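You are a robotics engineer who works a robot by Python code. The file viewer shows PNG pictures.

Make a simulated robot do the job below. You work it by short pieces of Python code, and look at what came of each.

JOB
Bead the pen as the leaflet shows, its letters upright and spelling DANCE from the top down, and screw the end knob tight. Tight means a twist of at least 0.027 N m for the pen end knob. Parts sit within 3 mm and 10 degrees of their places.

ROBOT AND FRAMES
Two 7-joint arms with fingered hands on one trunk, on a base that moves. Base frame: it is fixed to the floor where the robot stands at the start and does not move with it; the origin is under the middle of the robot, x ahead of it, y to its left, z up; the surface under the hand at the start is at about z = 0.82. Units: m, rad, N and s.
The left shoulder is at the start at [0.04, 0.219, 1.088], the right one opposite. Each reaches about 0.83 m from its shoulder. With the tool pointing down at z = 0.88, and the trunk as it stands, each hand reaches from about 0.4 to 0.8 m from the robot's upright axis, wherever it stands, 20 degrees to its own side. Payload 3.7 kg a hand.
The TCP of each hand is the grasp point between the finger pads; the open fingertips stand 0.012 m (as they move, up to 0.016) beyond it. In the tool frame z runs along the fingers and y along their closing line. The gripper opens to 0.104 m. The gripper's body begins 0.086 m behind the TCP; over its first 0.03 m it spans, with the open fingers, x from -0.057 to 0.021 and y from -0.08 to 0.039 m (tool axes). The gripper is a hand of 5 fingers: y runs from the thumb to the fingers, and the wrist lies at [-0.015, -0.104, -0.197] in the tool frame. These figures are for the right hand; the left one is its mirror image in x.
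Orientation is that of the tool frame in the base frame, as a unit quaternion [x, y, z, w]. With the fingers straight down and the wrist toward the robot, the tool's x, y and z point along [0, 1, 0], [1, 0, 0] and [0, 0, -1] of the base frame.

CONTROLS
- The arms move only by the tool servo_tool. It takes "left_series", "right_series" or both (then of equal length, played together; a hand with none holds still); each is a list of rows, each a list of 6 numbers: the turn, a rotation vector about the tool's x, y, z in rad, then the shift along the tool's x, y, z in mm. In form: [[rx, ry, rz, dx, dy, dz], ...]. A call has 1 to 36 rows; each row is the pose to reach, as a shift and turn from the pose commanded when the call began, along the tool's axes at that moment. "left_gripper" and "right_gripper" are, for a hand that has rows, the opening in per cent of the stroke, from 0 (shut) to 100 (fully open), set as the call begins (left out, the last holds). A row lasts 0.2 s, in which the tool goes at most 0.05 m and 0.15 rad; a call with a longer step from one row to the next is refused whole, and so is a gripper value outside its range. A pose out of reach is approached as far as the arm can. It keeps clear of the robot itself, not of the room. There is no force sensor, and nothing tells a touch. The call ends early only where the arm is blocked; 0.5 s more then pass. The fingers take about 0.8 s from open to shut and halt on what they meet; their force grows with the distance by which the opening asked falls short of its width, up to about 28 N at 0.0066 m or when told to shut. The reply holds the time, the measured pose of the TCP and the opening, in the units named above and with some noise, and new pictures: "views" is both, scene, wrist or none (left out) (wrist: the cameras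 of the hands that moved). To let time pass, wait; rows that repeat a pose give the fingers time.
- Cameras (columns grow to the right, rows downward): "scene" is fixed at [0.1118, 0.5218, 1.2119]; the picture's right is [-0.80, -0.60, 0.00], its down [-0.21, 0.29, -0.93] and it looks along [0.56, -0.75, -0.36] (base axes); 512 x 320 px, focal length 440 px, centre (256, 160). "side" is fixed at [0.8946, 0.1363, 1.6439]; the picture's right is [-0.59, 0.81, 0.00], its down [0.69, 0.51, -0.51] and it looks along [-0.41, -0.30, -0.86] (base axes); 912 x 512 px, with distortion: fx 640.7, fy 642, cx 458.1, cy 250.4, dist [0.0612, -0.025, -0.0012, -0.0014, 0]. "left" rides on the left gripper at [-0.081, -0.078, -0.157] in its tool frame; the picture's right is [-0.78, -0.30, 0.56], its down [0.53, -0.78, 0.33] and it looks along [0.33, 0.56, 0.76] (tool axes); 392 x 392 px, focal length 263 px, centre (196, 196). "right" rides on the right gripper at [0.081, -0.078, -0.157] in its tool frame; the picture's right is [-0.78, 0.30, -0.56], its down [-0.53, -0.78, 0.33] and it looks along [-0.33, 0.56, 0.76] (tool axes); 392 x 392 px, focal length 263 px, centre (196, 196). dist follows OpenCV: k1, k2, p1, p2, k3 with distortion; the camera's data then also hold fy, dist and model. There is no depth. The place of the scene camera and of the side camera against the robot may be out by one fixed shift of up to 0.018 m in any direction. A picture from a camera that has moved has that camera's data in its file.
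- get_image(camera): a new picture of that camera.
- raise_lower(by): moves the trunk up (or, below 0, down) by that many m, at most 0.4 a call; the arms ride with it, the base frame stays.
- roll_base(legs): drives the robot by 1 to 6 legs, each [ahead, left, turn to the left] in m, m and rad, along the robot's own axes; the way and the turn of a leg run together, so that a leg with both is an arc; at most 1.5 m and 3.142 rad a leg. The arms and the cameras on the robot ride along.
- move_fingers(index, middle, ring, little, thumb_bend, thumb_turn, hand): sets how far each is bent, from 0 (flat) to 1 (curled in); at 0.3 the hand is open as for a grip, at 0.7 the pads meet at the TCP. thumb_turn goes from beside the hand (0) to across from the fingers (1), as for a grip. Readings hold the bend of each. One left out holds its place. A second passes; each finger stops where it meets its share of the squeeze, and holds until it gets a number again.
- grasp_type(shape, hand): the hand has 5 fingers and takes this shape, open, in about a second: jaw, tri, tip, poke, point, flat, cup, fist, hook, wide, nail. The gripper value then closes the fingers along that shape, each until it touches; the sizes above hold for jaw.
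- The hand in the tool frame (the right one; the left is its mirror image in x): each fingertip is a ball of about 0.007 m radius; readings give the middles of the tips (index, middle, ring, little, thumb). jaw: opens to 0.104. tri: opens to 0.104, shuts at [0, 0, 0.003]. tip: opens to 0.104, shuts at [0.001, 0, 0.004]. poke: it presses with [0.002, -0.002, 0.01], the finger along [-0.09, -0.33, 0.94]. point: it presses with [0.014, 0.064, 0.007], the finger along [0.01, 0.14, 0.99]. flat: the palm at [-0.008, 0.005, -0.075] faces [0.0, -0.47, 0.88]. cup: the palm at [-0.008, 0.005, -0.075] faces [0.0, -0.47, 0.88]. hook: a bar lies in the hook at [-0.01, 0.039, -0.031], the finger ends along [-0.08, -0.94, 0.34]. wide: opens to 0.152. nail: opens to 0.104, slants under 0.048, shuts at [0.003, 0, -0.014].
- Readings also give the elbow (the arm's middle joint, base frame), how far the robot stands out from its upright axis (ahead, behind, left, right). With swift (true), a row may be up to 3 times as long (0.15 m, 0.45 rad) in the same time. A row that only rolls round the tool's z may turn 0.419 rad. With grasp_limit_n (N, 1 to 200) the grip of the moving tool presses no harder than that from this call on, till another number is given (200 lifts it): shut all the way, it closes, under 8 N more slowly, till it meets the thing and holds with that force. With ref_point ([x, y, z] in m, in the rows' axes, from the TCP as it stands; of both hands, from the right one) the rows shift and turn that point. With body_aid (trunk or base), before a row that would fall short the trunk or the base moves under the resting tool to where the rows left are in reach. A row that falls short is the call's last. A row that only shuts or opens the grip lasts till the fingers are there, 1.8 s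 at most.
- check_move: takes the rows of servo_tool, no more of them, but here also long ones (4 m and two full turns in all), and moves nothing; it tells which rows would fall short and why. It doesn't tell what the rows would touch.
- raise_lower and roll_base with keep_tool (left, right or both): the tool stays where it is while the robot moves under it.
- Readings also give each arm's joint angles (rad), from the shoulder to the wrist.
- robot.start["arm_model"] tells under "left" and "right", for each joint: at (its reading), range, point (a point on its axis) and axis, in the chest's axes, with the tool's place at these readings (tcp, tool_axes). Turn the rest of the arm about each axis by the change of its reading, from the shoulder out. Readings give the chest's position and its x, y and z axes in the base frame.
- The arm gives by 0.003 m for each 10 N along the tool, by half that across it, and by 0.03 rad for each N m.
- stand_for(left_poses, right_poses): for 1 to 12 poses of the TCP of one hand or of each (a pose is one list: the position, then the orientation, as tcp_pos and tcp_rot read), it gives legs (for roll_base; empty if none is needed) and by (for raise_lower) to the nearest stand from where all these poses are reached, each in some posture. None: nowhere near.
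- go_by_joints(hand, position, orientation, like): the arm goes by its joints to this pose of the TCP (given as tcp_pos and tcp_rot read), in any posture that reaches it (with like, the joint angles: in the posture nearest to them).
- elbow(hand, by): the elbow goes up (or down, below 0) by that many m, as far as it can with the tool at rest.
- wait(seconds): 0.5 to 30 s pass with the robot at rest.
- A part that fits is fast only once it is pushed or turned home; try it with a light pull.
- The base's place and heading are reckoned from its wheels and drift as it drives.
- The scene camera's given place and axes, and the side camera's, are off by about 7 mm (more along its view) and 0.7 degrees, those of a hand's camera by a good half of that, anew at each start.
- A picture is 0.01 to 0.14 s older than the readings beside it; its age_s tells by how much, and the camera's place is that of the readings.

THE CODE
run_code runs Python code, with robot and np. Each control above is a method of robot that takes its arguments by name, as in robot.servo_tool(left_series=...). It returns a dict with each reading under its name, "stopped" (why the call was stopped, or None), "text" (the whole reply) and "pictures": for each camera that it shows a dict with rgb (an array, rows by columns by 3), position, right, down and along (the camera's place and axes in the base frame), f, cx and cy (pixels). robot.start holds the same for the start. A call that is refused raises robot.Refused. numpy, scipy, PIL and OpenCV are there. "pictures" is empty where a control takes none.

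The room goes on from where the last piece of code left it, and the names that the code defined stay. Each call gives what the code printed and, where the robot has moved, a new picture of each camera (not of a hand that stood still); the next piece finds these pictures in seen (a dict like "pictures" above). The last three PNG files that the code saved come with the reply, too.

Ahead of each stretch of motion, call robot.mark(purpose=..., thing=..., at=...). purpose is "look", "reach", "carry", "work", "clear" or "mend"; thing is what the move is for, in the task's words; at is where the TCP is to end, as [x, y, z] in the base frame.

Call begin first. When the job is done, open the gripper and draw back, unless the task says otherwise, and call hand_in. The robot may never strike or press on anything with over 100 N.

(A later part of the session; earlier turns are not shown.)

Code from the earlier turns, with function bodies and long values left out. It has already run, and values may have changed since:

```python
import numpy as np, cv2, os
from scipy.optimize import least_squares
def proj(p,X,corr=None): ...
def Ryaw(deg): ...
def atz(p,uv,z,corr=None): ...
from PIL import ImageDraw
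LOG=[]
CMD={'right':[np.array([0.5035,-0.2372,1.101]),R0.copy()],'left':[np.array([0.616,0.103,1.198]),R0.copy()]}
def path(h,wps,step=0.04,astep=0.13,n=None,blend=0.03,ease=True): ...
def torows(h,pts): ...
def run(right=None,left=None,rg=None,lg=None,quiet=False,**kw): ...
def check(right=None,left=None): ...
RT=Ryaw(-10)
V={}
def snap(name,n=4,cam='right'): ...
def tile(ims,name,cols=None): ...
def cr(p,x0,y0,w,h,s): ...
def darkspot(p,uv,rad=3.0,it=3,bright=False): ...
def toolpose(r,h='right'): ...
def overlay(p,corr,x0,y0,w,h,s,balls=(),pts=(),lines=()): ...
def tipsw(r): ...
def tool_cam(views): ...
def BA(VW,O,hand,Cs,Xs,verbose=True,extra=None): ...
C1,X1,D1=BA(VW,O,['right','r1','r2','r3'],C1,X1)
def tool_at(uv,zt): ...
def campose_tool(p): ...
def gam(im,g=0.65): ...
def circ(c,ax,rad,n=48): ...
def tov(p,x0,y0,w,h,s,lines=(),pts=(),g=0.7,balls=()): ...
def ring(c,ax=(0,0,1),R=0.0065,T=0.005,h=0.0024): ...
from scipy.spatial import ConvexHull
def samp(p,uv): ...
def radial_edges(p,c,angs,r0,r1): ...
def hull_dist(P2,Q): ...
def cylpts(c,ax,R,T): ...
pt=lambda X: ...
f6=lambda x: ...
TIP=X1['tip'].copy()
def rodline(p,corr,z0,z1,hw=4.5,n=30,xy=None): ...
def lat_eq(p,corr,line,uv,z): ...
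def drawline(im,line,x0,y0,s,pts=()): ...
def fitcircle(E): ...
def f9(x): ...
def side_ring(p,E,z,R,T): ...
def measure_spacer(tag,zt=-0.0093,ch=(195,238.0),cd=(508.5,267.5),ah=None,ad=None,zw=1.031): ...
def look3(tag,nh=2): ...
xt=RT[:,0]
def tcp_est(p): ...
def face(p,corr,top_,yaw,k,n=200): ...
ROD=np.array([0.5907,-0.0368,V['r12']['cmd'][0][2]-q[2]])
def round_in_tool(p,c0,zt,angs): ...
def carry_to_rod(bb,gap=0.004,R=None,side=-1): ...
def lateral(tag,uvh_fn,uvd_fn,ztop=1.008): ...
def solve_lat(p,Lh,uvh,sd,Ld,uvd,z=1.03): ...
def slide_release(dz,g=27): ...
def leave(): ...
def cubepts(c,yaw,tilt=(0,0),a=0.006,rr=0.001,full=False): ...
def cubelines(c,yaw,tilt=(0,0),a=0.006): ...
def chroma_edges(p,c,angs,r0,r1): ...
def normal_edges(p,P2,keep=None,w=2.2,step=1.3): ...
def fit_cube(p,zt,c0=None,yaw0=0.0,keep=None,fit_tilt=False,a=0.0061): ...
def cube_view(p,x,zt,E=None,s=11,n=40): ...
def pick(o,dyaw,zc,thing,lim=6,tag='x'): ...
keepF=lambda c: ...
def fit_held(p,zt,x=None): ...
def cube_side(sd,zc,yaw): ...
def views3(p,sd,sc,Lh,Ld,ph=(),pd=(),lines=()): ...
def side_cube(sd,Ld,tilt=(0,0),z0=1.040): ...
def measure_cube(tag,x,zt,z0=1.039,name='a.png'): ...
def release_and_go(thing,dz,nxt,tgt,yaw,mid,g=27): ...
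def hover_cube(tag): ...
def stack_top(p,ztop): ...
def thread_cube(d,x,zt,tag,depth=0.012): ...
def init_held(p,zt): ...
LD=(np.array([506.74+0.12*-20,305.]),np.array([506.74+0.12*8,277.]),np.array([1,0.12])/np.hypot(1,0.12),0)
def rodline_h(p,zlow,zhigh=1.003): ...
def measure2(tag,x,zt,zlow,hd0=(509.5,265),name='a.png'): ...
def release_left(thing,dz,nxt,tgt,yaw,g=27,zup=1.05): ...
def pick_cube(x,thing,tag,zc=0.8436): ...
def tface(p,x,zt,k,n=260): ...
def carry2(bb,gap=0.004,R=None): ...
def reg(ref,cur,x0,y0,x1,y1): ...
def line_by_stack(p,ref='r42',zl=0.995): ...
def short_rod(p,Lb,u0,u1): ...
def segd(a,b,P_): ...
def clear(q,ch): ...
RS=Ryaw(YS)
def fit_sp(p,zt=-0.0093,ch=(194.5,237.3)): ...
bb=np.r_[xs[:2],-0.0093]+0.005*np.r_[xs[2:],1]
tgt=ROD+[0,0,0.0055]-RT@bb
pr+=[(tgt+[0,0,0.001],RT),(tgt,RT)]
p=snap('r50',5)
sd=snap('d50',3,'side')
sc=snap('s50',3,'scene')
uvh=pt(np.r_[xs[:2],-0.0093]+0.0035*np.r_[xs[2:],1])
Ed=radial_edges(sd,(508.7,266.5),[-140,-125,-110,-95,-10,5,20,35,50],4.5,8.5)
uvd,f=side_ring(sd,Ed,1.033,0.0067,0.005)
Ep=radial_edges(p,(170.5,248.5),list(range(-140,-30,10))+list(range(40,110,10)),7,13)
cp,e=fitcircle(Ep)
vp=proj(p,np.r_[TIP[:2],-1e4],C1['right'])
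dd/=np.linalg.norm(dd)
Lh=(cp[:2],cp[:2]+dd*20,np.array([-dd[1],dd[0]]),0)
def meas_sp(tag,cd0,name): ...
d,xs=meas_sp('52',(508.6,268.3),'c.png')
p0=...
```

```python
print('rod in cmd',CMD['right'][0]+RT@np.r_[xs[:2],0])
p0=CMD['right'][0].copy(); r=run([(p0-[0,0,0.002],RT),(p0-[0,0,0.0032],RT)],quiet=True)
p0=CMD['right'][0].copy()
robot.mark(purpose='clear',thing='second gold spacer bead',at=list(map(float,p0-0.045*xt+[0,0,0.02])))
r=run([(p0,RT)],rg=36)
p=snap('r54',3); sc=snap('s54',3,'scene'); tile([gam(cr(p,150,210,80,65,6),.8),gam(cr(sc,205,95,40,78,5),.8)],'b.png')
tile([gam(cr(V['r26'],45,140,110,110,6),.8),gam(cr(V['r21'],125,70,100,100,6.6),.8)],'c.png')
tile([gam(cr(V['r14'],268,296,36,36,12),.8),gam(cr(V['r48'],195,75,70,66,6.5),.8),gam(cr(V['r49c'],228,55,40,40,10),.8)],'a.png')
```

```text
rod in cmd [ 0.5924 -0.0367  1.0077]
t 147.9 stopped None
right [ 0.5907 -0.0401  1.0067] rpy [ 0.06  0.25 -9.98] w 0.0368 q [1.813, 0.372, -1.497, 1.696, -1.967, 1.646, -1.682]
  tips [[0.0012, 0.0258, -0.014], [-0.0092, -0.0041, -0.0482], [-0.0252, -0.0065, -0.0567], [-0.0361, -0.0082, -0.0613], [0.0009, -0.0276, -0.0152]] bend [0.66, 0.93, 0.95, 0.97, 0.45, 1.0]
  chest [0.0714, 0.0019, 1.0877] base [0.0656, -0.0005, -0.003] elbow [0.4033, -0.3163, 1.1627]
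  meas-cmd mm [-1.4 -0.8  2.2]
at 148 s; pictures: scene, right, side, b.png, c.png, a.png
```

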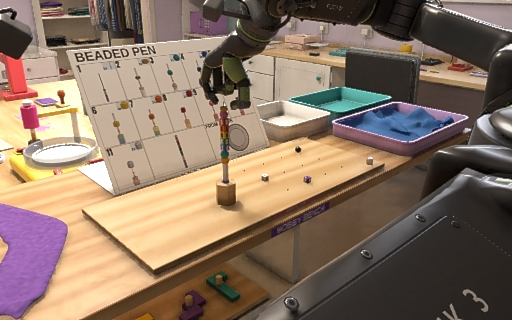

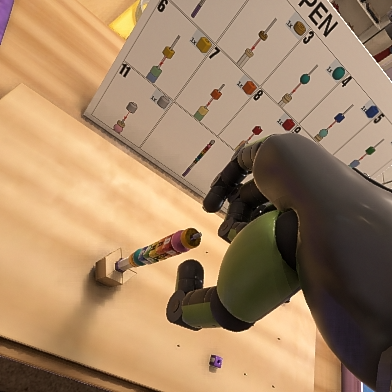

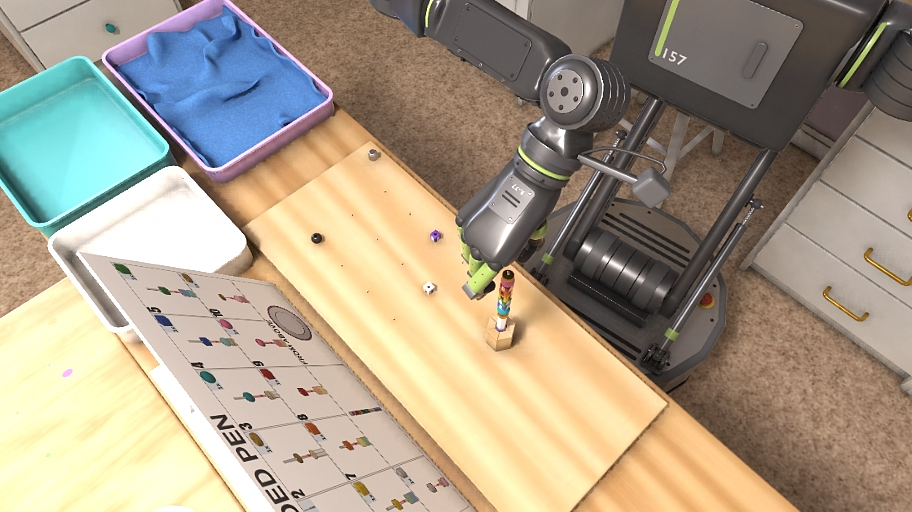

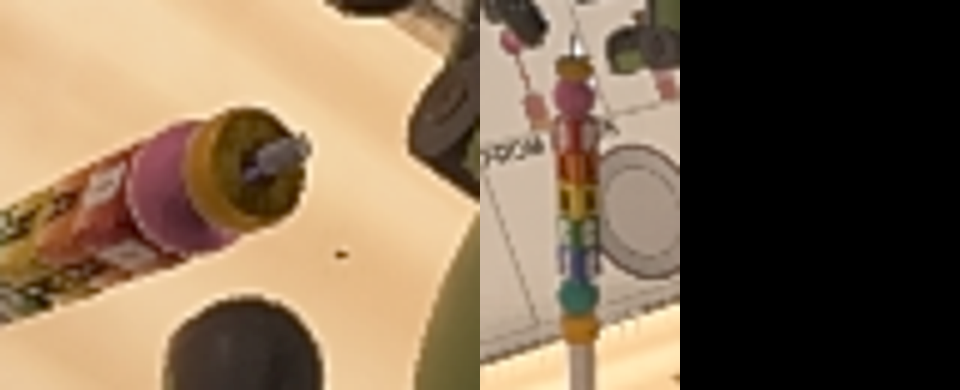

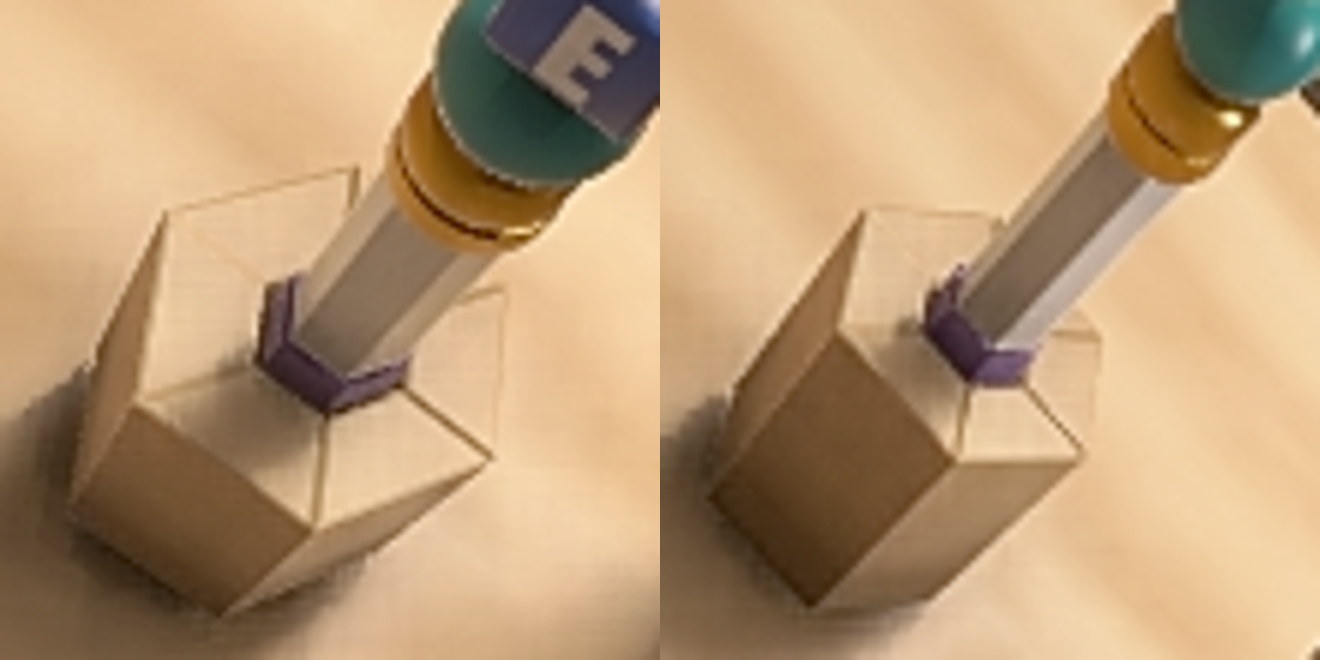

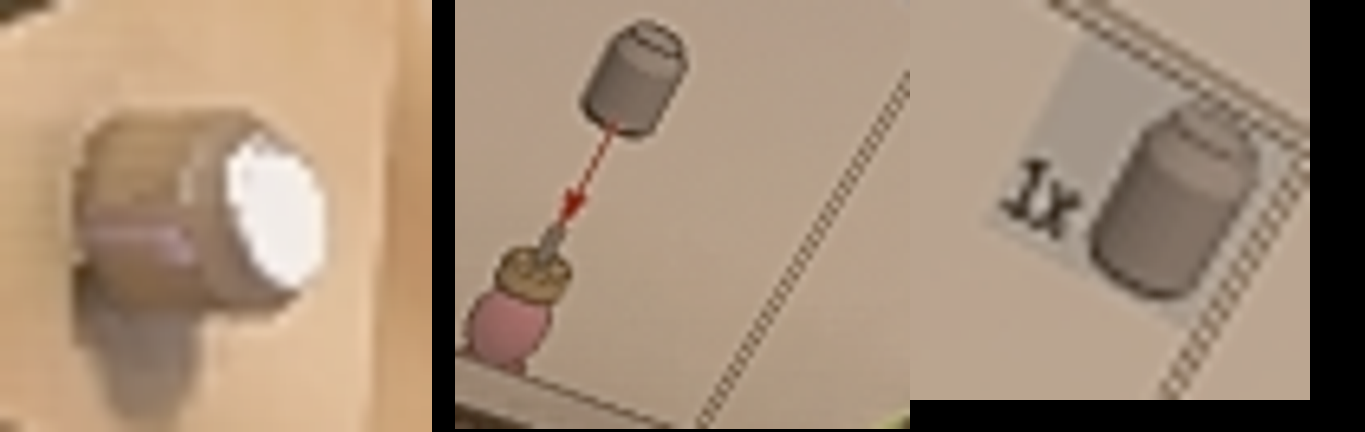

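```python
p0=CMD['right'][0].copy(); tg_=np.r_[X1['knob'][:2]+[0.0005,-0.0005],0.90]
pr=path('right',[(p0-0.02*xt+[0,0,0.012],RT),(p0-0.06*xt+[0,0,0.012],RT),([0.48,-0.32,0.955],RT),(tg_,RT)],step=0.037,blend=0.025)
c=check(pr+[(np.r_[tg_[:2],0.844],RT)]); print(c)
if c.startswith('every row'):
    robot.mark(purpose='reach',thing='pen end knob',at=[float(tg_[0]),float(tg_[1]),0.845])
    r=run(pr,quiet=True)
    r=robot.grasp_type(shape='tip',hand='right'); LOG.append(r)
    r=run(path('right',[(np.r_[tg_[:2],0.868],RT)],n=6),rg=27)
    p=snap('r55',4); sc=snap('s55',4,'scene'); sd=snap('d55',2,'side')
    tile([tov(p,150,225,42,42,11),gam(cr(sc,355,146,30,30,15),.8),gam(cr(sd,358,140,30,30,15),.8)],'a.png')
    tile([gam(cr(sc,205,95,40,78,8),.8),gam(cr(sd,490,262,36,62,10),.8)],'b.png')
```

```text
every row is in reach
right fingertips at the last pose, as now bent (base frame): [[0.479, -0.378, 0.859], [0.448, -0.382, 0.893], [0.443, -0.398, 0.901], [0.44, -0.408, 0.907], [0.427, -0.368, 0.86]]
t 154.2 stopped None
right [ 0.4528 -0.3726  0.8705] rpy [ 0.13  0.34 -9.98] w 0.0291 q [1.496, 1.639, -1.581, 2.307, -2.149, 1.105, -2.15]
  tips [[-0.0006, 0.0187, 0.0026], [-0.0091, -0.0035, -0.0481], [-0.0252, -0.0065, -0.0567], [-0.0366, -0.0075, -0.0625], [0.0001, -0.0198, 0.0015]] bend [0.61, 0.94, 0.96, 0.97, 0.59, 1.0]
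  chest [0.0698, -0.0002, 1.0875] base [0.0656, -0.0005, -0.003] elbow [0.1077, -0.5349, 1.0868]
  meas-cmd mm [-1.6  2.5  2.5]
at 154 s; pictures: scene, right, side, a.png, b.png
```

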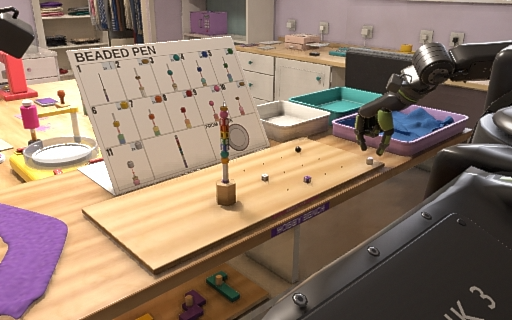

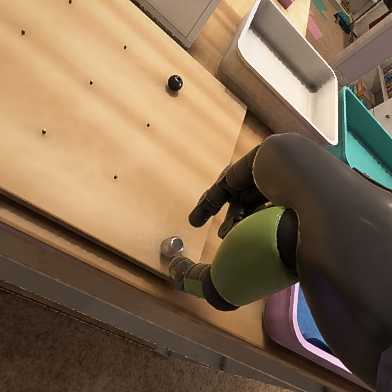

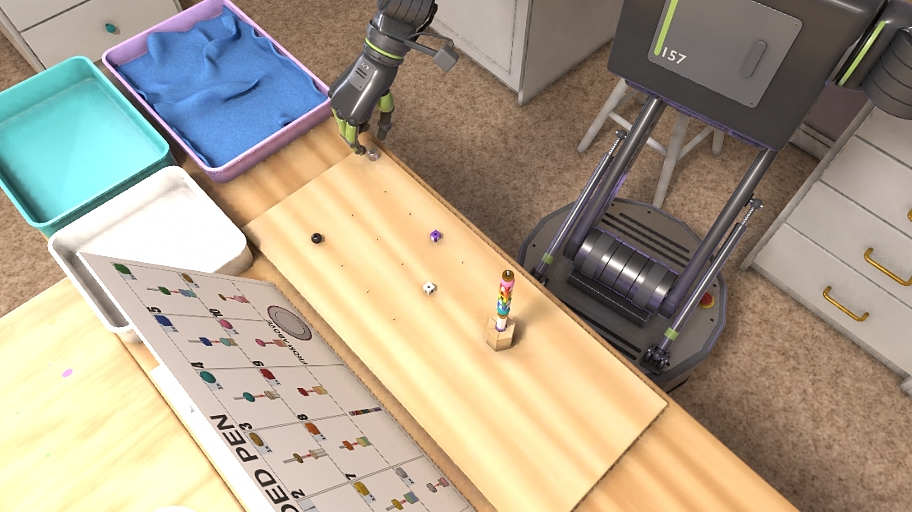

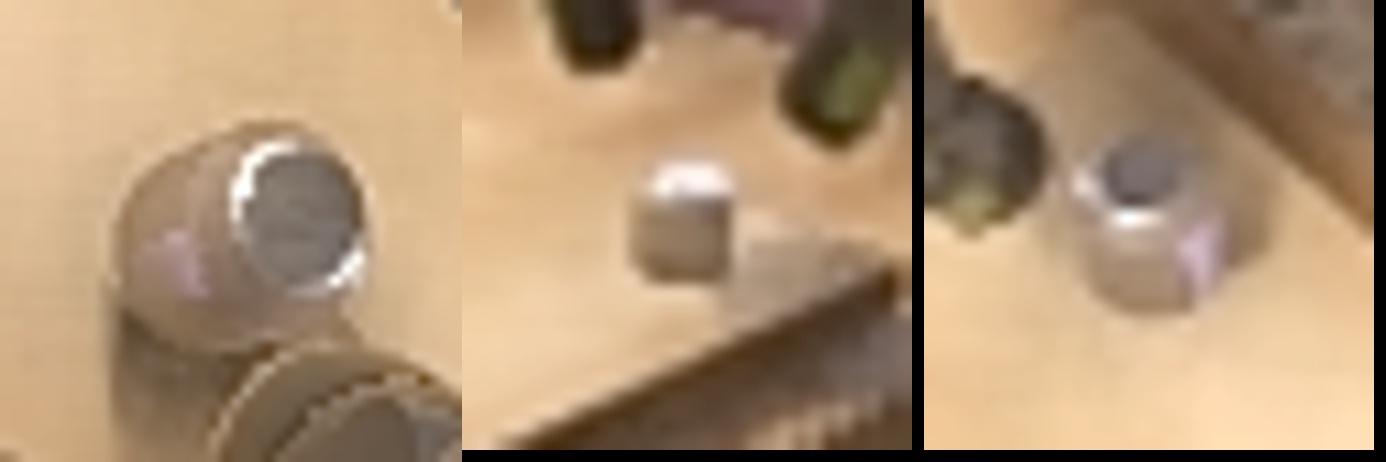

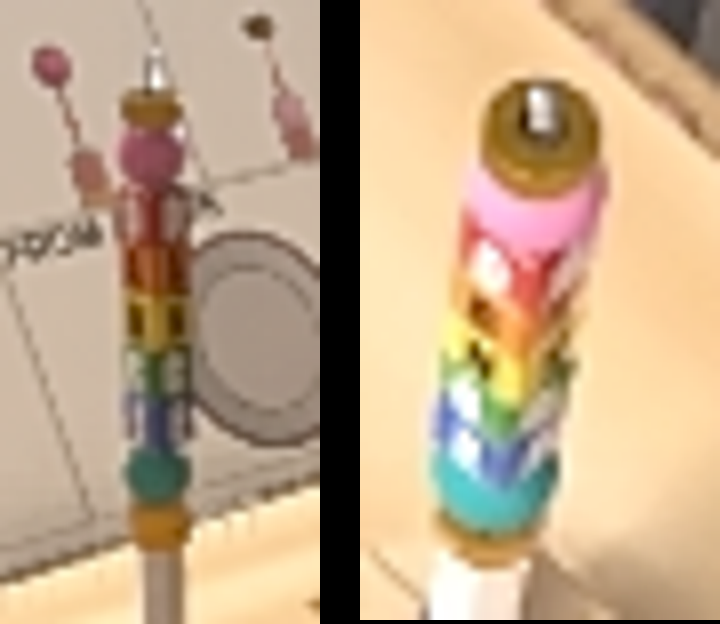

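```python
def knobpts(b,R=0.0072,H=0.0145,ch=0.003,r2=0.0052,ax=(0,0,1)):
    ax=np.array(ax,float); ax/=np.linalg.norm(ax); b=np.array(b,float)
    return np.array(circ(b,ax,R,50)+circ(b-ax*(H-ch),ax,R,50)+circ(b-ax*H,ax,r2,50))
def knoblines(b,R=0.0072,H=0.0145,ch=0.003,r2=0.0052,ax=(0,0,1)):
    k=knobpts(b,R,H,ch,r2,ax); return [(k[:50],'magenta'),(k[50:100],'yellow'),(k[100:],'cyan')]
z=(tcp_est(p)[2]*2+0.8692)/3; zb=z-0.832; print(z)
Em=np.array([(112,245),(118,205),(140,172),(180,147),(225,127),(268,120),(310,130),(345,155),(365,195),(372,240),(362,285),(345,315),(270,340),(220,352),(170,342),(130,305)])/11+[150,225]
Et=np.array([(243,205),(255,168),(285,151),(320,156),(350,180),(365,220),(350,265),(310,287),(270,278),(248,245)])/11+[150,225]
def f(x): 
    b=[x[0],x[1],zb]; k=pt(knobpts(b,x[2],x[3],0.003,x[4]))
    return np.r_[hull_dist(k,Em),0.7*hull_dist(k[100:],Et)]
s=least_squares(f,[0,0,0.0072,0.0145,0.005],x_scale=1e-3,loss='soft_l1',f_scale=0.3); print(s.x*1000,np.round(s.fun,1))
KR,KH,Kr=s.x[2:]
im=tov(p,150,225,42,42,14,knoblines([s.x[0],s.x[1],zb],KR,KH,0.003,Kr))
Xk=atz(sc,(355+(682-462)/15,146+270/15),0.832,C1['scene'])
q=dict(sc); tile([im,overlay(sc,C1['scene'],355,146,30,30,19,lines=knoblines(np.r_[X1['knob'][:2],0.832],KR,KH,0.003,Kr,(0,0,-1)))],'a.png')
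ok_=s.x.copy()
```

```text
0.8693663156843875
[-1.0173  2.8979  7.6966 13.8901  4.9351] [ 0.1  0.2  0.2  0.2  0.2 -0.3 -0.2  0.1 -0.1 -0.   0.1  0.5 -0.2 -0.5 -0.3 -0.1 -0.2 -0.1 -0.3 -0.2  0.   0.2  0.1  0.1  0.3  0. ]
at 154 s; pictures: a.png
```

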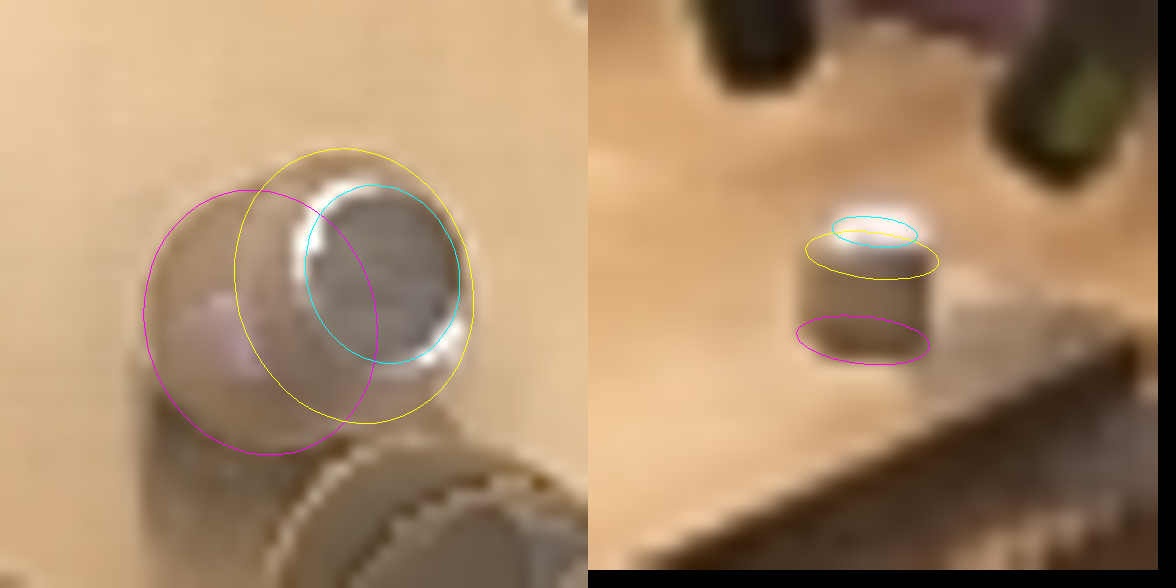

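```python
KR,KH,Kr=0.0076,0.0146,0.005
WANT=np.array([0.0003,-0.0006,0])
zg,pa,pb,p=pick(np.array([-0.0008,0.0026,0]),0,0.8427,'pen end knob',tag='56'); print(zg)
tile([tov(q,166,221,44,44,10) for q in (pa,pb,p)],'a.png')
```

```text
t 155.4 stopped None
right [ 0.4561 -0.3761  0.8441] rpy [ 0.15  0.18 -9.98] w 0.0307 q [1.44, 1.621, -1.625, 2.283, -2.234, 1.037, -2.103]
  tips [[0.0009, 0.0213, 0.0037], [-0.01, -0.0039, -0.0475], [-0.025, -0.0067, -0.0538], [-0.037, -0.0078, -0.061], [0.0001, -0.0225, 0.0029]] bend [0.59, 0.93, 0.95, 0.96, 0.58, 1.0]
  chest [0.0697, -0.0002, 1.0876] base [0.0656, -0.0005, -0.003] elbow [0.1116, -0.5362, 1.0844]
  meas-cmd mm [-1.3  0.7  1.4]
t 156.9 stopped None
right [ 0.4561 -0.376   0.844 ] rpy [ 0.15  0.18 -9.98] w 0.0132 q [1.44, 1.621, -1.625, 2.285, -2.234, 1.038, -2.103]
  tips [[0.0012, 0.0108, 0.0033], [-0.0099, -0.0037, -0.0494], [-0.0249, -0.007, -0.057], [-0.036, -0.0083, -0.0638], [-0.0002, -0.0137, 0.0019]] bend [0.67, 0.94, 0.96, 0.97, 0.65, 1.0]
  chest [0.0699, -0.0002, 1.0875] base [0.0656, -0.0005, -0.003] elbow [0.1116, -0.5362, 1.0844]
  meas-cmd mm [-1.3  0.8  1.3]
t 158.2 stopped None
right [ 0.4557 -0.3745  0.8713] rpy [  0.15   0.18 -10.14] w 0.0096 q [1.482, 1.635, -1.555, 2.299, -2.136, 1.108, -2.159]
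  tips [[0.0014, 0.0123, 0.004], [-0.0076, -0.002, -0.0591], [-0.0255, -0.0055, -0.0648], [-0.0373, -0.005, -0.0701], [0.0004, -0.0128, 0.0034]] bend [0.65, 1.0, 1.0, 1.0, 0.66, 1.0]
  chest [0.0698, -0.0002, 1.0875] base [0.0656, -0.0005, -0.003] elbow [0.1104, -0.5374, 1.0897]
  meas-cmd mm [-1.7  2.3  0.6]
0.8442322157846531
at 158 s; pictures: scene, right, side, a.png
```

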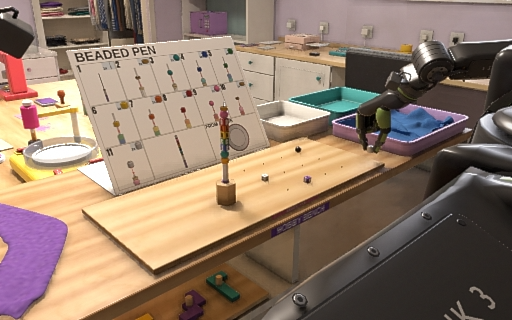

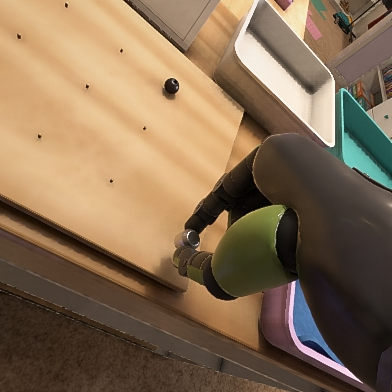

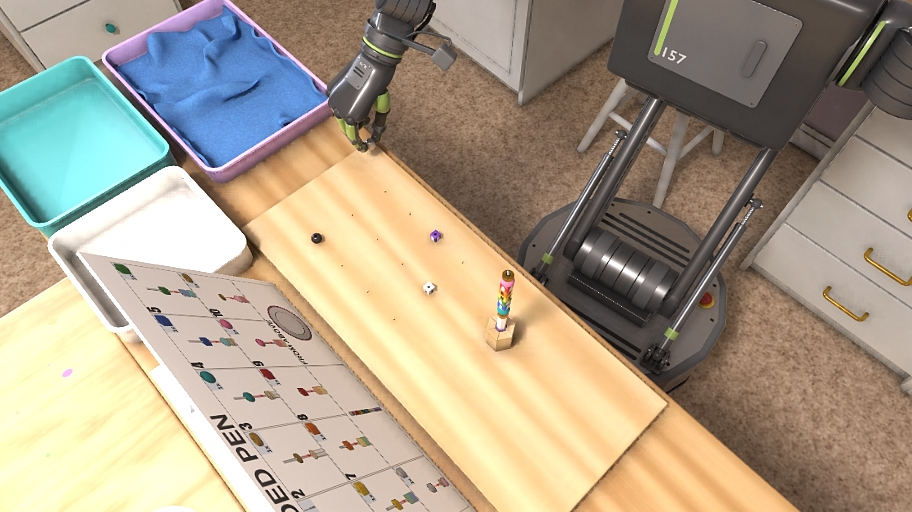

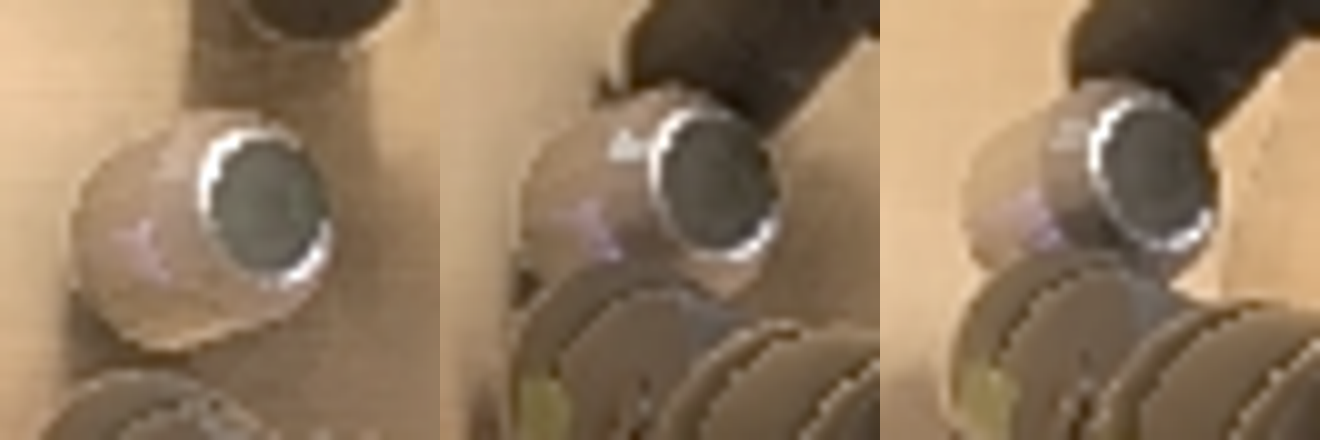

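```python
def fit_knob(p,zb,x0=(0,0,0,0),tiltw=4):
    x=np.array(x0,float)
    for w in (2.5,1.5,1.2):
        k=pt(knobpts([x[0],x[1],zb],KR,KH,0.003,Kr,[x[2],x[3],1])); hv=k[ConvexHull(k).vertices]; cc=hv.mean(0); E=[]
        for a in np.radians(list(range(165,268,6))+list(range(-28,22,6))):
            dv=np.array([np.cos(a),np.sin(a)]); rr=np.arange(5,18,0.05); hd=hull_dist(k,cc+rr[:,None]*dv); r0=rr[np.argmin(np.abs(hd))]
            E.append(radial_edges(p,cc,[np.degrees(a)],r0-w-0.25,r0+w+0.25)[0])
        E=np.array(E)
        s=least_squares(lambda x:np.r_[hull_dist(pt(knobpts([x[0],x[1],zb],KR,KH,0.003,Kr,[x[2],x[3],1])),E),x[2:]*tiltw],x,x_scale=[1e-3,1e-3,.1,.1],loss='cauchy',f_scale=0.3); x=s.x
    print('knob base in tool',x[:2]*1000,'tilt',np.degrees(x[2:]).round(1),np.median(np.abs(s.fun)).round(2)); return x,E
def knob_view(p,x,zb,E=None,s=10):
    im=tov(p,164,220,45,45,s,knoblines([x[0],x[1],zb],KR,KH,0.003,Kr,[x[2],x[3],1])); d=ImageDraw.Draw(im)
    if E is not None:
        for e in E: q=(e-[164,220])*s; d.ellipse([q[0]-1.5,q[1]-1.5,q[0]+1.5,q[1]+1.5],fill='red')
    return im
zb=0.0122
xk,E=fit_knob(p,zb,(0,0.001,0,0)); knob_view(p,xk,zb,E).save('b.png')
ROD[:2]=[0.5921,-0.0364]
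hov=ROD+[0,0,0.017]
for ys in ([-10,20,45],[-10,20,55],[-10,-50,-90],[-10,-50,-105]):
    print(ys,check([(np.array([0.52,-0.2,1.0]),RT)]+[(hov,Ryaw(y)) for y in ys]).split('\n')[0])
```

```text
knob base in tool [-0.1764  1.3735] tilt [-5.8  3.5] 0.11
[-10, 20, 45] every row is in reach
[-10, 20, 55] every row is in reach
[-10, -50, -90] every row is in reach
[-10, -50, -105] every row is in reach
at 158 s; pictures: scene, side, b.png
```

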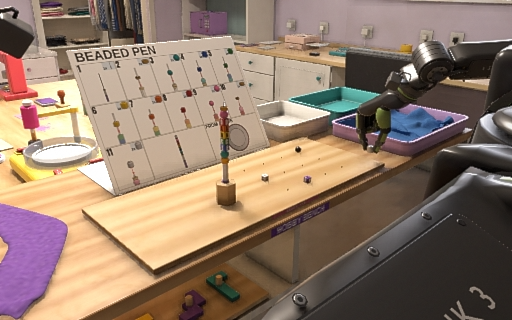

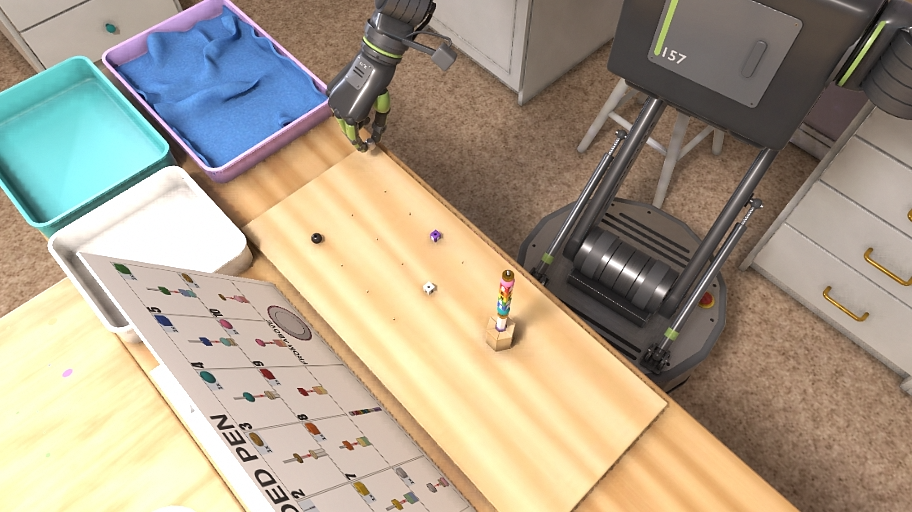

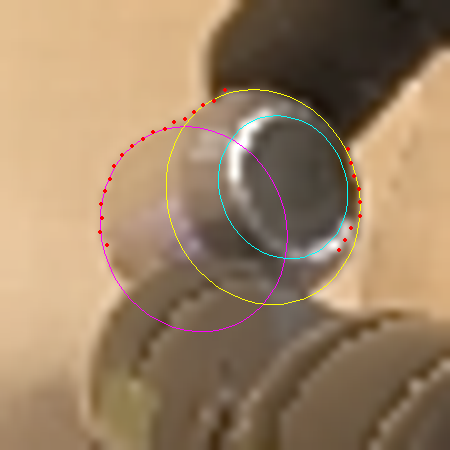

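```python
Ea=np.array([(72,243),(80,195),(110,160),(160,135),(200,113),(240,110),(290,128),(322,165),(334,215),(325,270),(295,310),(240,332),(180,350),(130,338),(90,300)])/10+[166,221]
Et=np.array([(205,190),(215,150),(245,136),(285,143),(318,180),(327,225),(312,265),(275,277),(235,260),(212,225)])/10+[166,221]
def f(x):
    k=pt(knobpts([x[0],x[1],zb],x[2],x[3],x[4],x[5])); return np.r_[hull_dist(k,Ea),hull_dist(k[100:],Et)]
s=least_squares(f,[0,0,0.0075,0.0145,0.003,0.005],x_scale=1e-3,loss='soft_l1',f_scale=0.3); print(s.x*1000,np.abs(s.fun).max())
KR,KH,KC,Kr=s.x[2:]
_kp=knobpts
def knobpts(b,R=None,H=None,ch=None,r2=None,ax=(0,0,1)): return _kp(b,KR,KH,KC,Kr,ax)
xk,E=fit_knob(p,zb,(0,0.001,0,0),tiltw=25); knob_view(p,xk,zb,E).save('b.png')
bb=np.r_[xk[:2],zb]
r=run(carry2(bb,0.006))
p=snap('r57',5); sd=snap('d57',4,'side'); sc=snap('s57',4,'scene')
xk,E=fit_knob(p,zb,xk,tiltw=25)
tile([tov(p,148,218,58,45,10,knoblines([xk[0],xk[1],zb],ax=[xk[2],xk[3],1])),drawline(gam(cr(sd,497,253,24,30,15),.7),LD,497,253,15),gam(cr(sc,209,84,30,30,15),.7)],'a.png')
```

```text
[ 0.0915 -1.0644  7.5137 14.0577  2.5595  5.0244] 0.5707720830146172
knob base in tool [0.083  1.1643] tilt [-3.1  0. ] 0.11
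t 162.5 stopped None
right [ 0.5911 -0.0354  1.0428] rpy [ 0.13  0.34 -9.98] w 0.0094 q [1.878, 0.349, -1.463, 1.639, -1.909, 1.682, -1.73]
  tips [[0.0014, 0.0123, 0.004], [-0.0076, -0.002, -0.0591], [-0.0259, -0.0053, -0.0663], [-0.0369, -0.0048, -0.0711], [0.001, -0.0132, 0.0026]] bend [0.65, 1.0, 1.0, 1.0, 0.66, 1.0]
  chest [0.0692, 0.0017, 1.0855] base [0.0656, -0.0005, -0.003] elbow [0.3997, -0.3093, 1.1788]
  meas-cmd mm [0.2 0.9 2.6]
knob base in tool [0.6057 1.4342] tilt [-2.6  0. ] 0.16
at 163 s; pictures: scene, right, side, b.png, a.png
```

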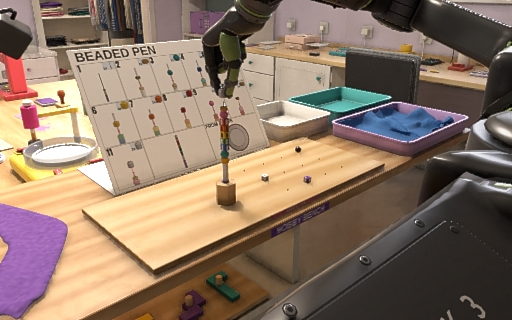

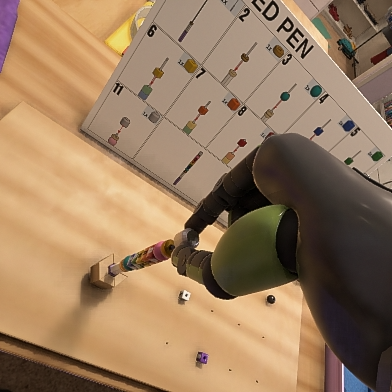

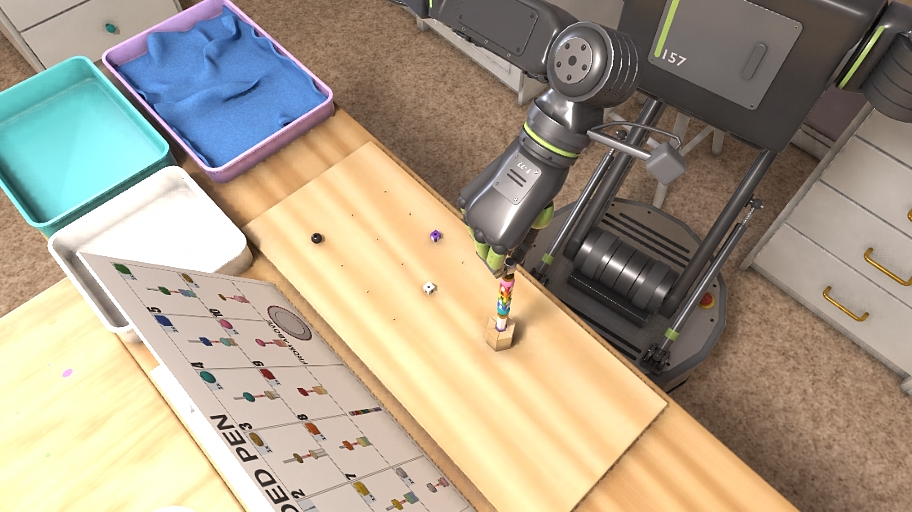

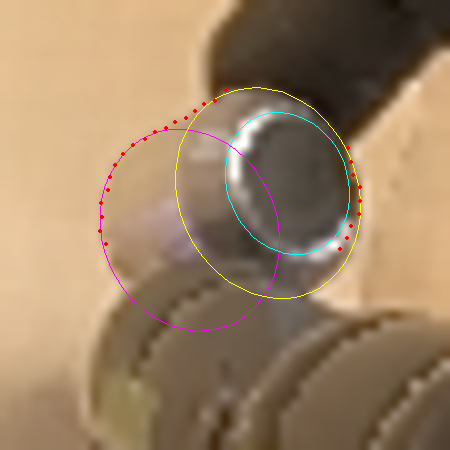

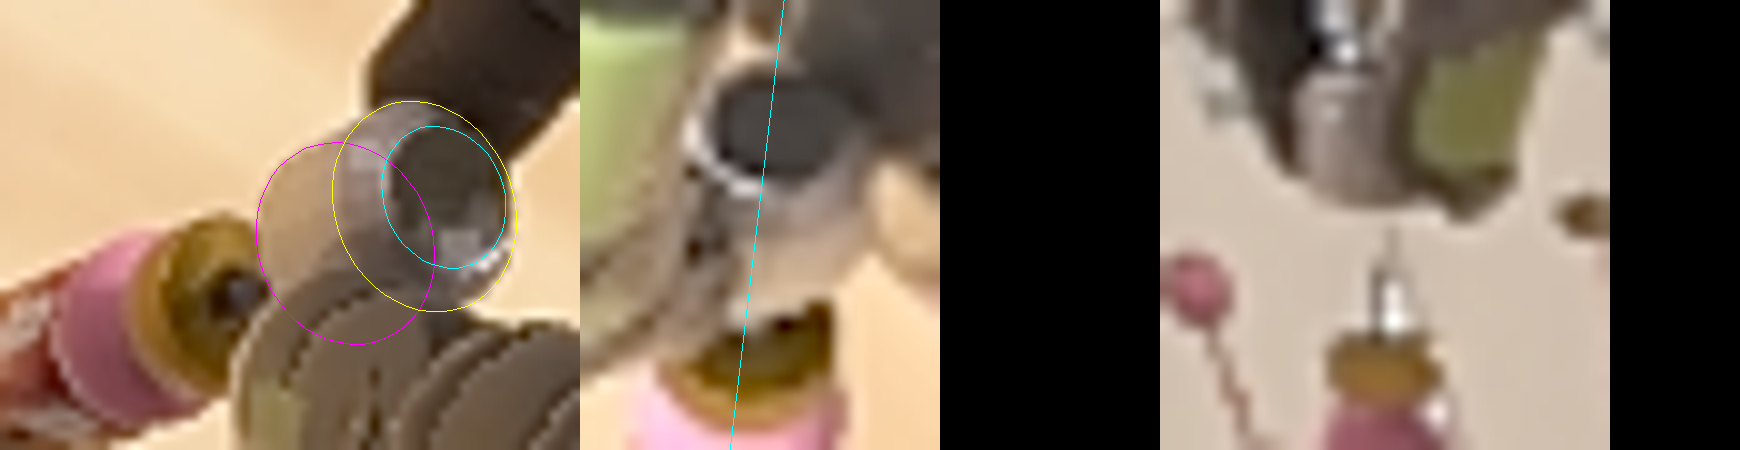

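```python
def knob_lat(tag,xk,name='a.png',cd0=(510,262)):
    p=snap('r'+tag,4); sd=snap('d'+tag,3,'side'); sc=snap('s'+tag,3,'scene')
    xk,E=fit_knob(p,zb,xk,tiltw=25)
    Lh=line_by_stack(p,'r42'); Lh=(Lh[0]+Lh[2]*0.15,Lh[1]+Lh[2]*0.15,Lh[2],0)
    uvh=pt([xk[0],xk[1],zb-0.002])
    g=cv2.GaussianBlur(sd['rgb'].astype(np.float32).mean(2),(0,0),0.5)
    Ed=radial_edges(sd,cd0,list(range(95,275,12)),2.8,6.0); 
    f=lambda x:np.hypot((Ed[:,0]-x[0])/x[2],(Ed[:,1]-x[1])/(x[2]*0.87))*x[2]-x[2]
    s=least_squares(lambda x:np.r_[f(x),(x[2]-4.6)*2],[cd0[0],cd0[1],4.6],loss='soft_l1',f_scale=0.2); print('top face',s.x)
    d=solve_lat(p,Lh,uvh,sd,LD,s.x[:2])
    tile([drawline(tov(p,150,218,55,45,10,knoblines([xk[0],xk[1],zb],ax=[xk[2],xk[3],1])),Lh,150,218,10,[uvh]),drawline(gam(cr(sd,497,253,24,30,15),.7),LD,497,253,15,[s.x[:2]]),gam(cr(sc,209,84,30,30,15),.7)],name)
    return d,xk
p0=CMD['right'][0]+[0.0,-0.0003,0]
r=run([(p0+[0,0,-z_],RT) for z_ in (0.0025,0.004,0.005)])
d,xk=knob_lat('58',xk,cd0=(509.8,263.5))
```

```text
t 163.3 stopped None
right [ 0.5895 -0.0359  1.0364] rpy [ 0.06  0.25 -9.98] w 0.0113 q [1.869, 0.354, -1.468, 1.653, -1.915, 1.679, -1.719]
  tips [[0.0007, 0.0109, 0.0038], [-0.0076, -0.002, -0.0591], [-0.0259, -0.0053, -0.0663], [-0.0369, -0.0048, -0.0711], [0.0015, -0.0133, 0.0016]] bend [0.66, 1.0, 1.0, 1.0, 0.65, 1.0]
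  chest [0.0693, 0.0016, 1.0855] base [0.0656, -0.0005, -0.003] elbow [0.3987, -0.306, 1.1777]
  meas-cmd mm [-1.4  0.7  1.2]
knob base in tool [0.2545 1.2679] tilt [-2.5 -0.1] 0.08
stack shift [ 0.985  -4.3072] -> perp at bead -4.91
top face [509.9453 262.3328   4.8807]
lat mm [0.66, 0.53] bead-rod [-0.8966  0.1161]
at 163 s; pictures: scene, right, side, a.png
```

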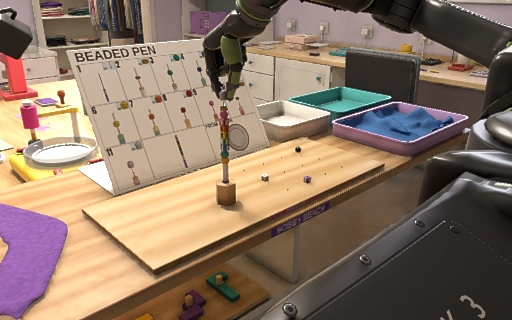

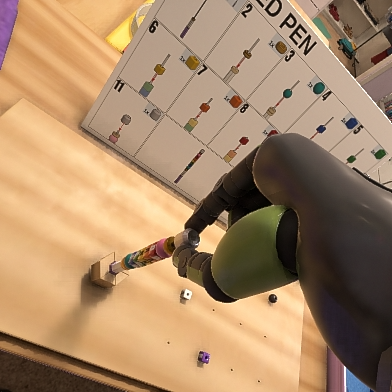

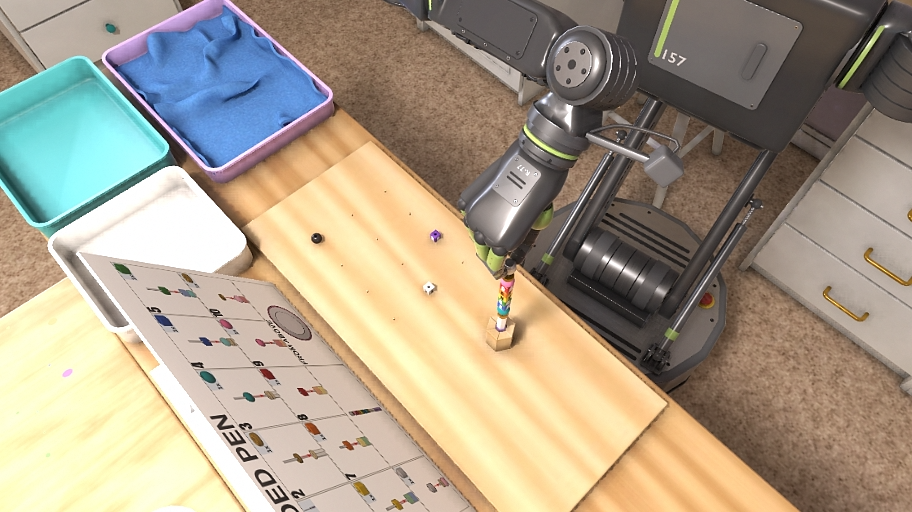

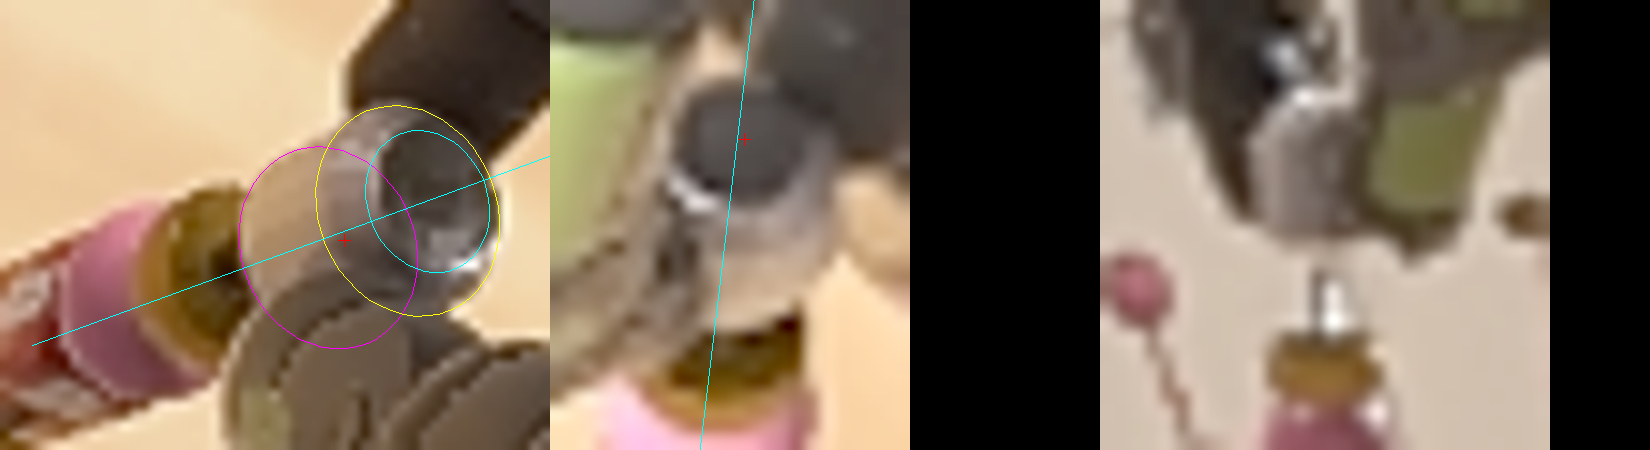

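```python
p0=CMD['right'][0]+[0.00055,0.0,0]
r=run([(p0+[0,0,-z_],RT) for z_ in (0.0015,0.003,0.0045,0.006,0.007,0.0075)])
d,xk2=knob_lat('59',xk,cd0=(509.3,265.5))
def scene_shift(a,b,box=(218,88,234,100)):
    return reg(V[a],V[b],*box)
s_=scene_shift('s58','s59'); print('scene shift px',s_,'down mm',s_[1]*1.76)
print('stack in scene',scene_shift('s58','s59',(218,112,231,150)))
```

```text
t 164.7 stopped None
right [ 0.5905 -0.036   1.0295] rpy [ 0.06  0.25 -9.98] w 0.0114 q [1.859, 0.356, -1.477, 1.66, -1.927, 1.67, -1.71]
  tips [[0.0007, 0.0109, 0.0038], [-0.0076, -0.002, -0.0591], [-0.0259, -0.0053, -0.0663], [-0.0369, -0.0048, -0.0711], [0.0015, -0.0133, 0.0016]] bend [0.66, 1.0, 1.0, 1.0, 0.64, 1.0]
  chest [0.0693, 0.0016, 1.0855] base [0.0656, -0.0005, -0.003] elbow [0.4005, -0.3116, 1.1748]
  meas-cmd mm [-1.   0.6  1.8]
knob base in tool [0.5593 1.3923] tilt [-0.4 -0.1] 0.11
stack shift [ 4.4662 -4.7458] -> perp at bead -3.9
top face [509.5697 266.3033   4.5126]
lat mm [-0.34, 0.63] bead-rod [-0.0644  0.685 ]
scene shift px [-0.2497  4.5029] down mm 7.925028679759744
stack in scene [-0.1037 -0.0177]
at 165 s; pictures: scene, right, side, a.png
```

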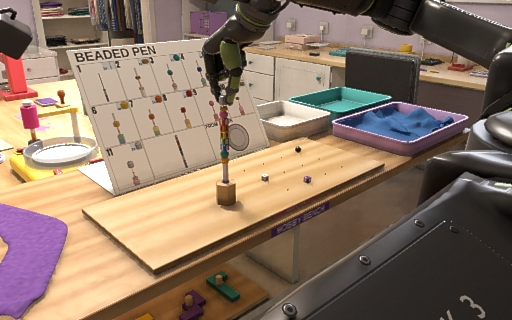

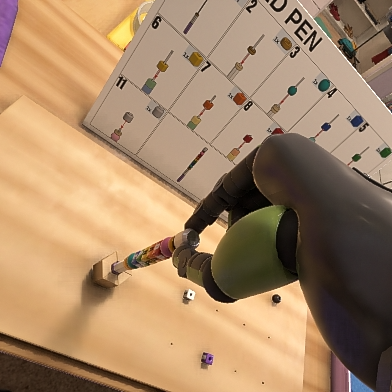

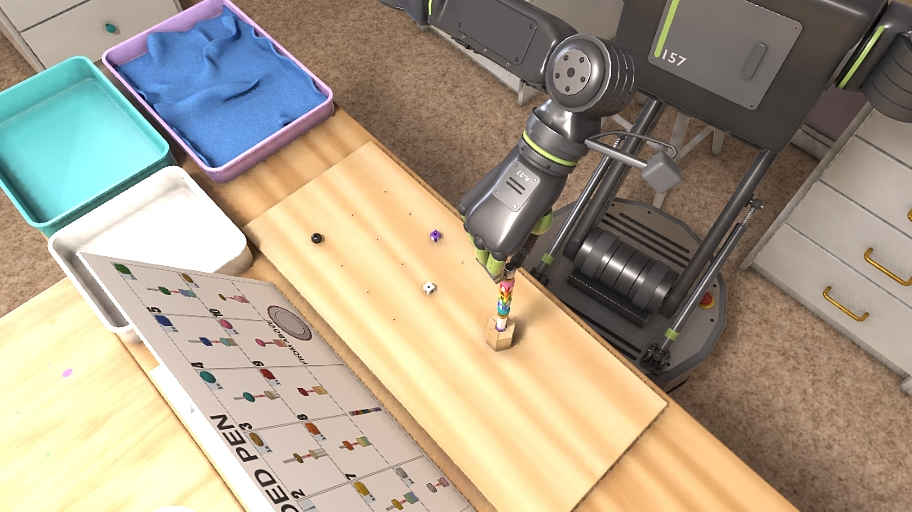

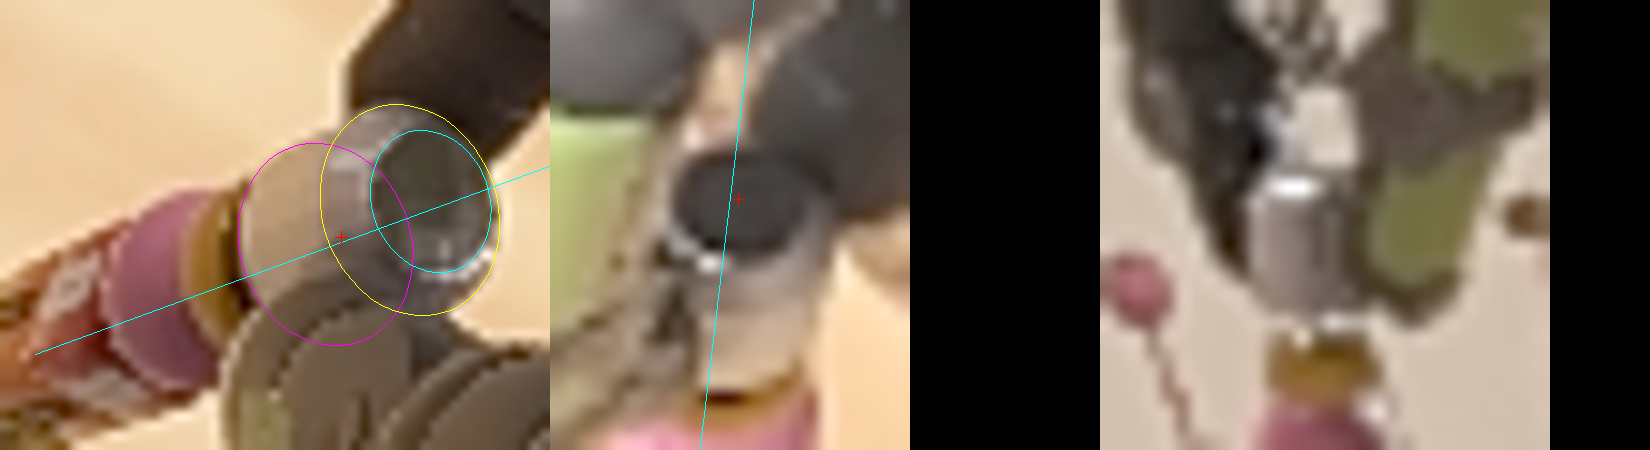

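```python
robot.mark(purpose='work',thing='screw the pen end knob tight',at=[0.591,-0.036,1.025])
p0=CMD['right'][0]+[0.0,-0.0002,0]
r=run([(p0+[0,0,-z_],RT) for z_ in (0.001,0.002,0.0022)])
d,xk3=knob_lat('60',xk2,cd0=(509.3,267))
s_=scene_shift('s59','s60',(218,93,226,104)); print('knob down mm',s_[1]*1.76,s_); s_=scene_shift('s59','s60',(226,86,236,104)); print('thumb down mm',s_[1]*1.76,s_)
print('stack in scene',scene_shift('s58','s60',(218,112,231,150)))
```

```text
t 165.4 stopped None
right [ 0.5902 -0.0345  1.0292] rpy [ 0.15  0.18 -9.98] w 0.0114 q [1.857, 0.356, -1.477, 1.663, -1.929, 1.669, -1.707]
  tips [[0.0007, 0.0109, 0.0038], [-0.0076, -0.002, -0.0591], [-0.0259, -0.0053, -0.0663], [-0.0369, -0.0048, -0.0711], [0.0015, -0.0133, 0.0016]] bend [0.66, 1.0, 1.0, 1.0, 0.64, 1.0]
  chest [0.0691, 0.0016, 1.0856] base [0.0656, -0.0005, -0.003] elbow [0.4005, -0.3116, 1.1748]
  meas-cmd mm [-1.3  2.3  3.7]
knob base in tool [0.3574 1.502 ] tilt [-0.4 -0.1] 0.15
stack shift [ 4.6448 -4.6347] -> perp at bead -3.67
top face [509.9489 266.2757   4.5789]
lat mm [-0.44, 1.04] bead-rod [-0.2176  1.0645]
knob down mm 0.06571421205987876 [0.073  0.0373]
thumb down mm 1.2176145780547822 [0.1176 0.6918]
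stack in scene [-0.0284  0.0038]
at 165 s; pictures: scene, side, a.png
```

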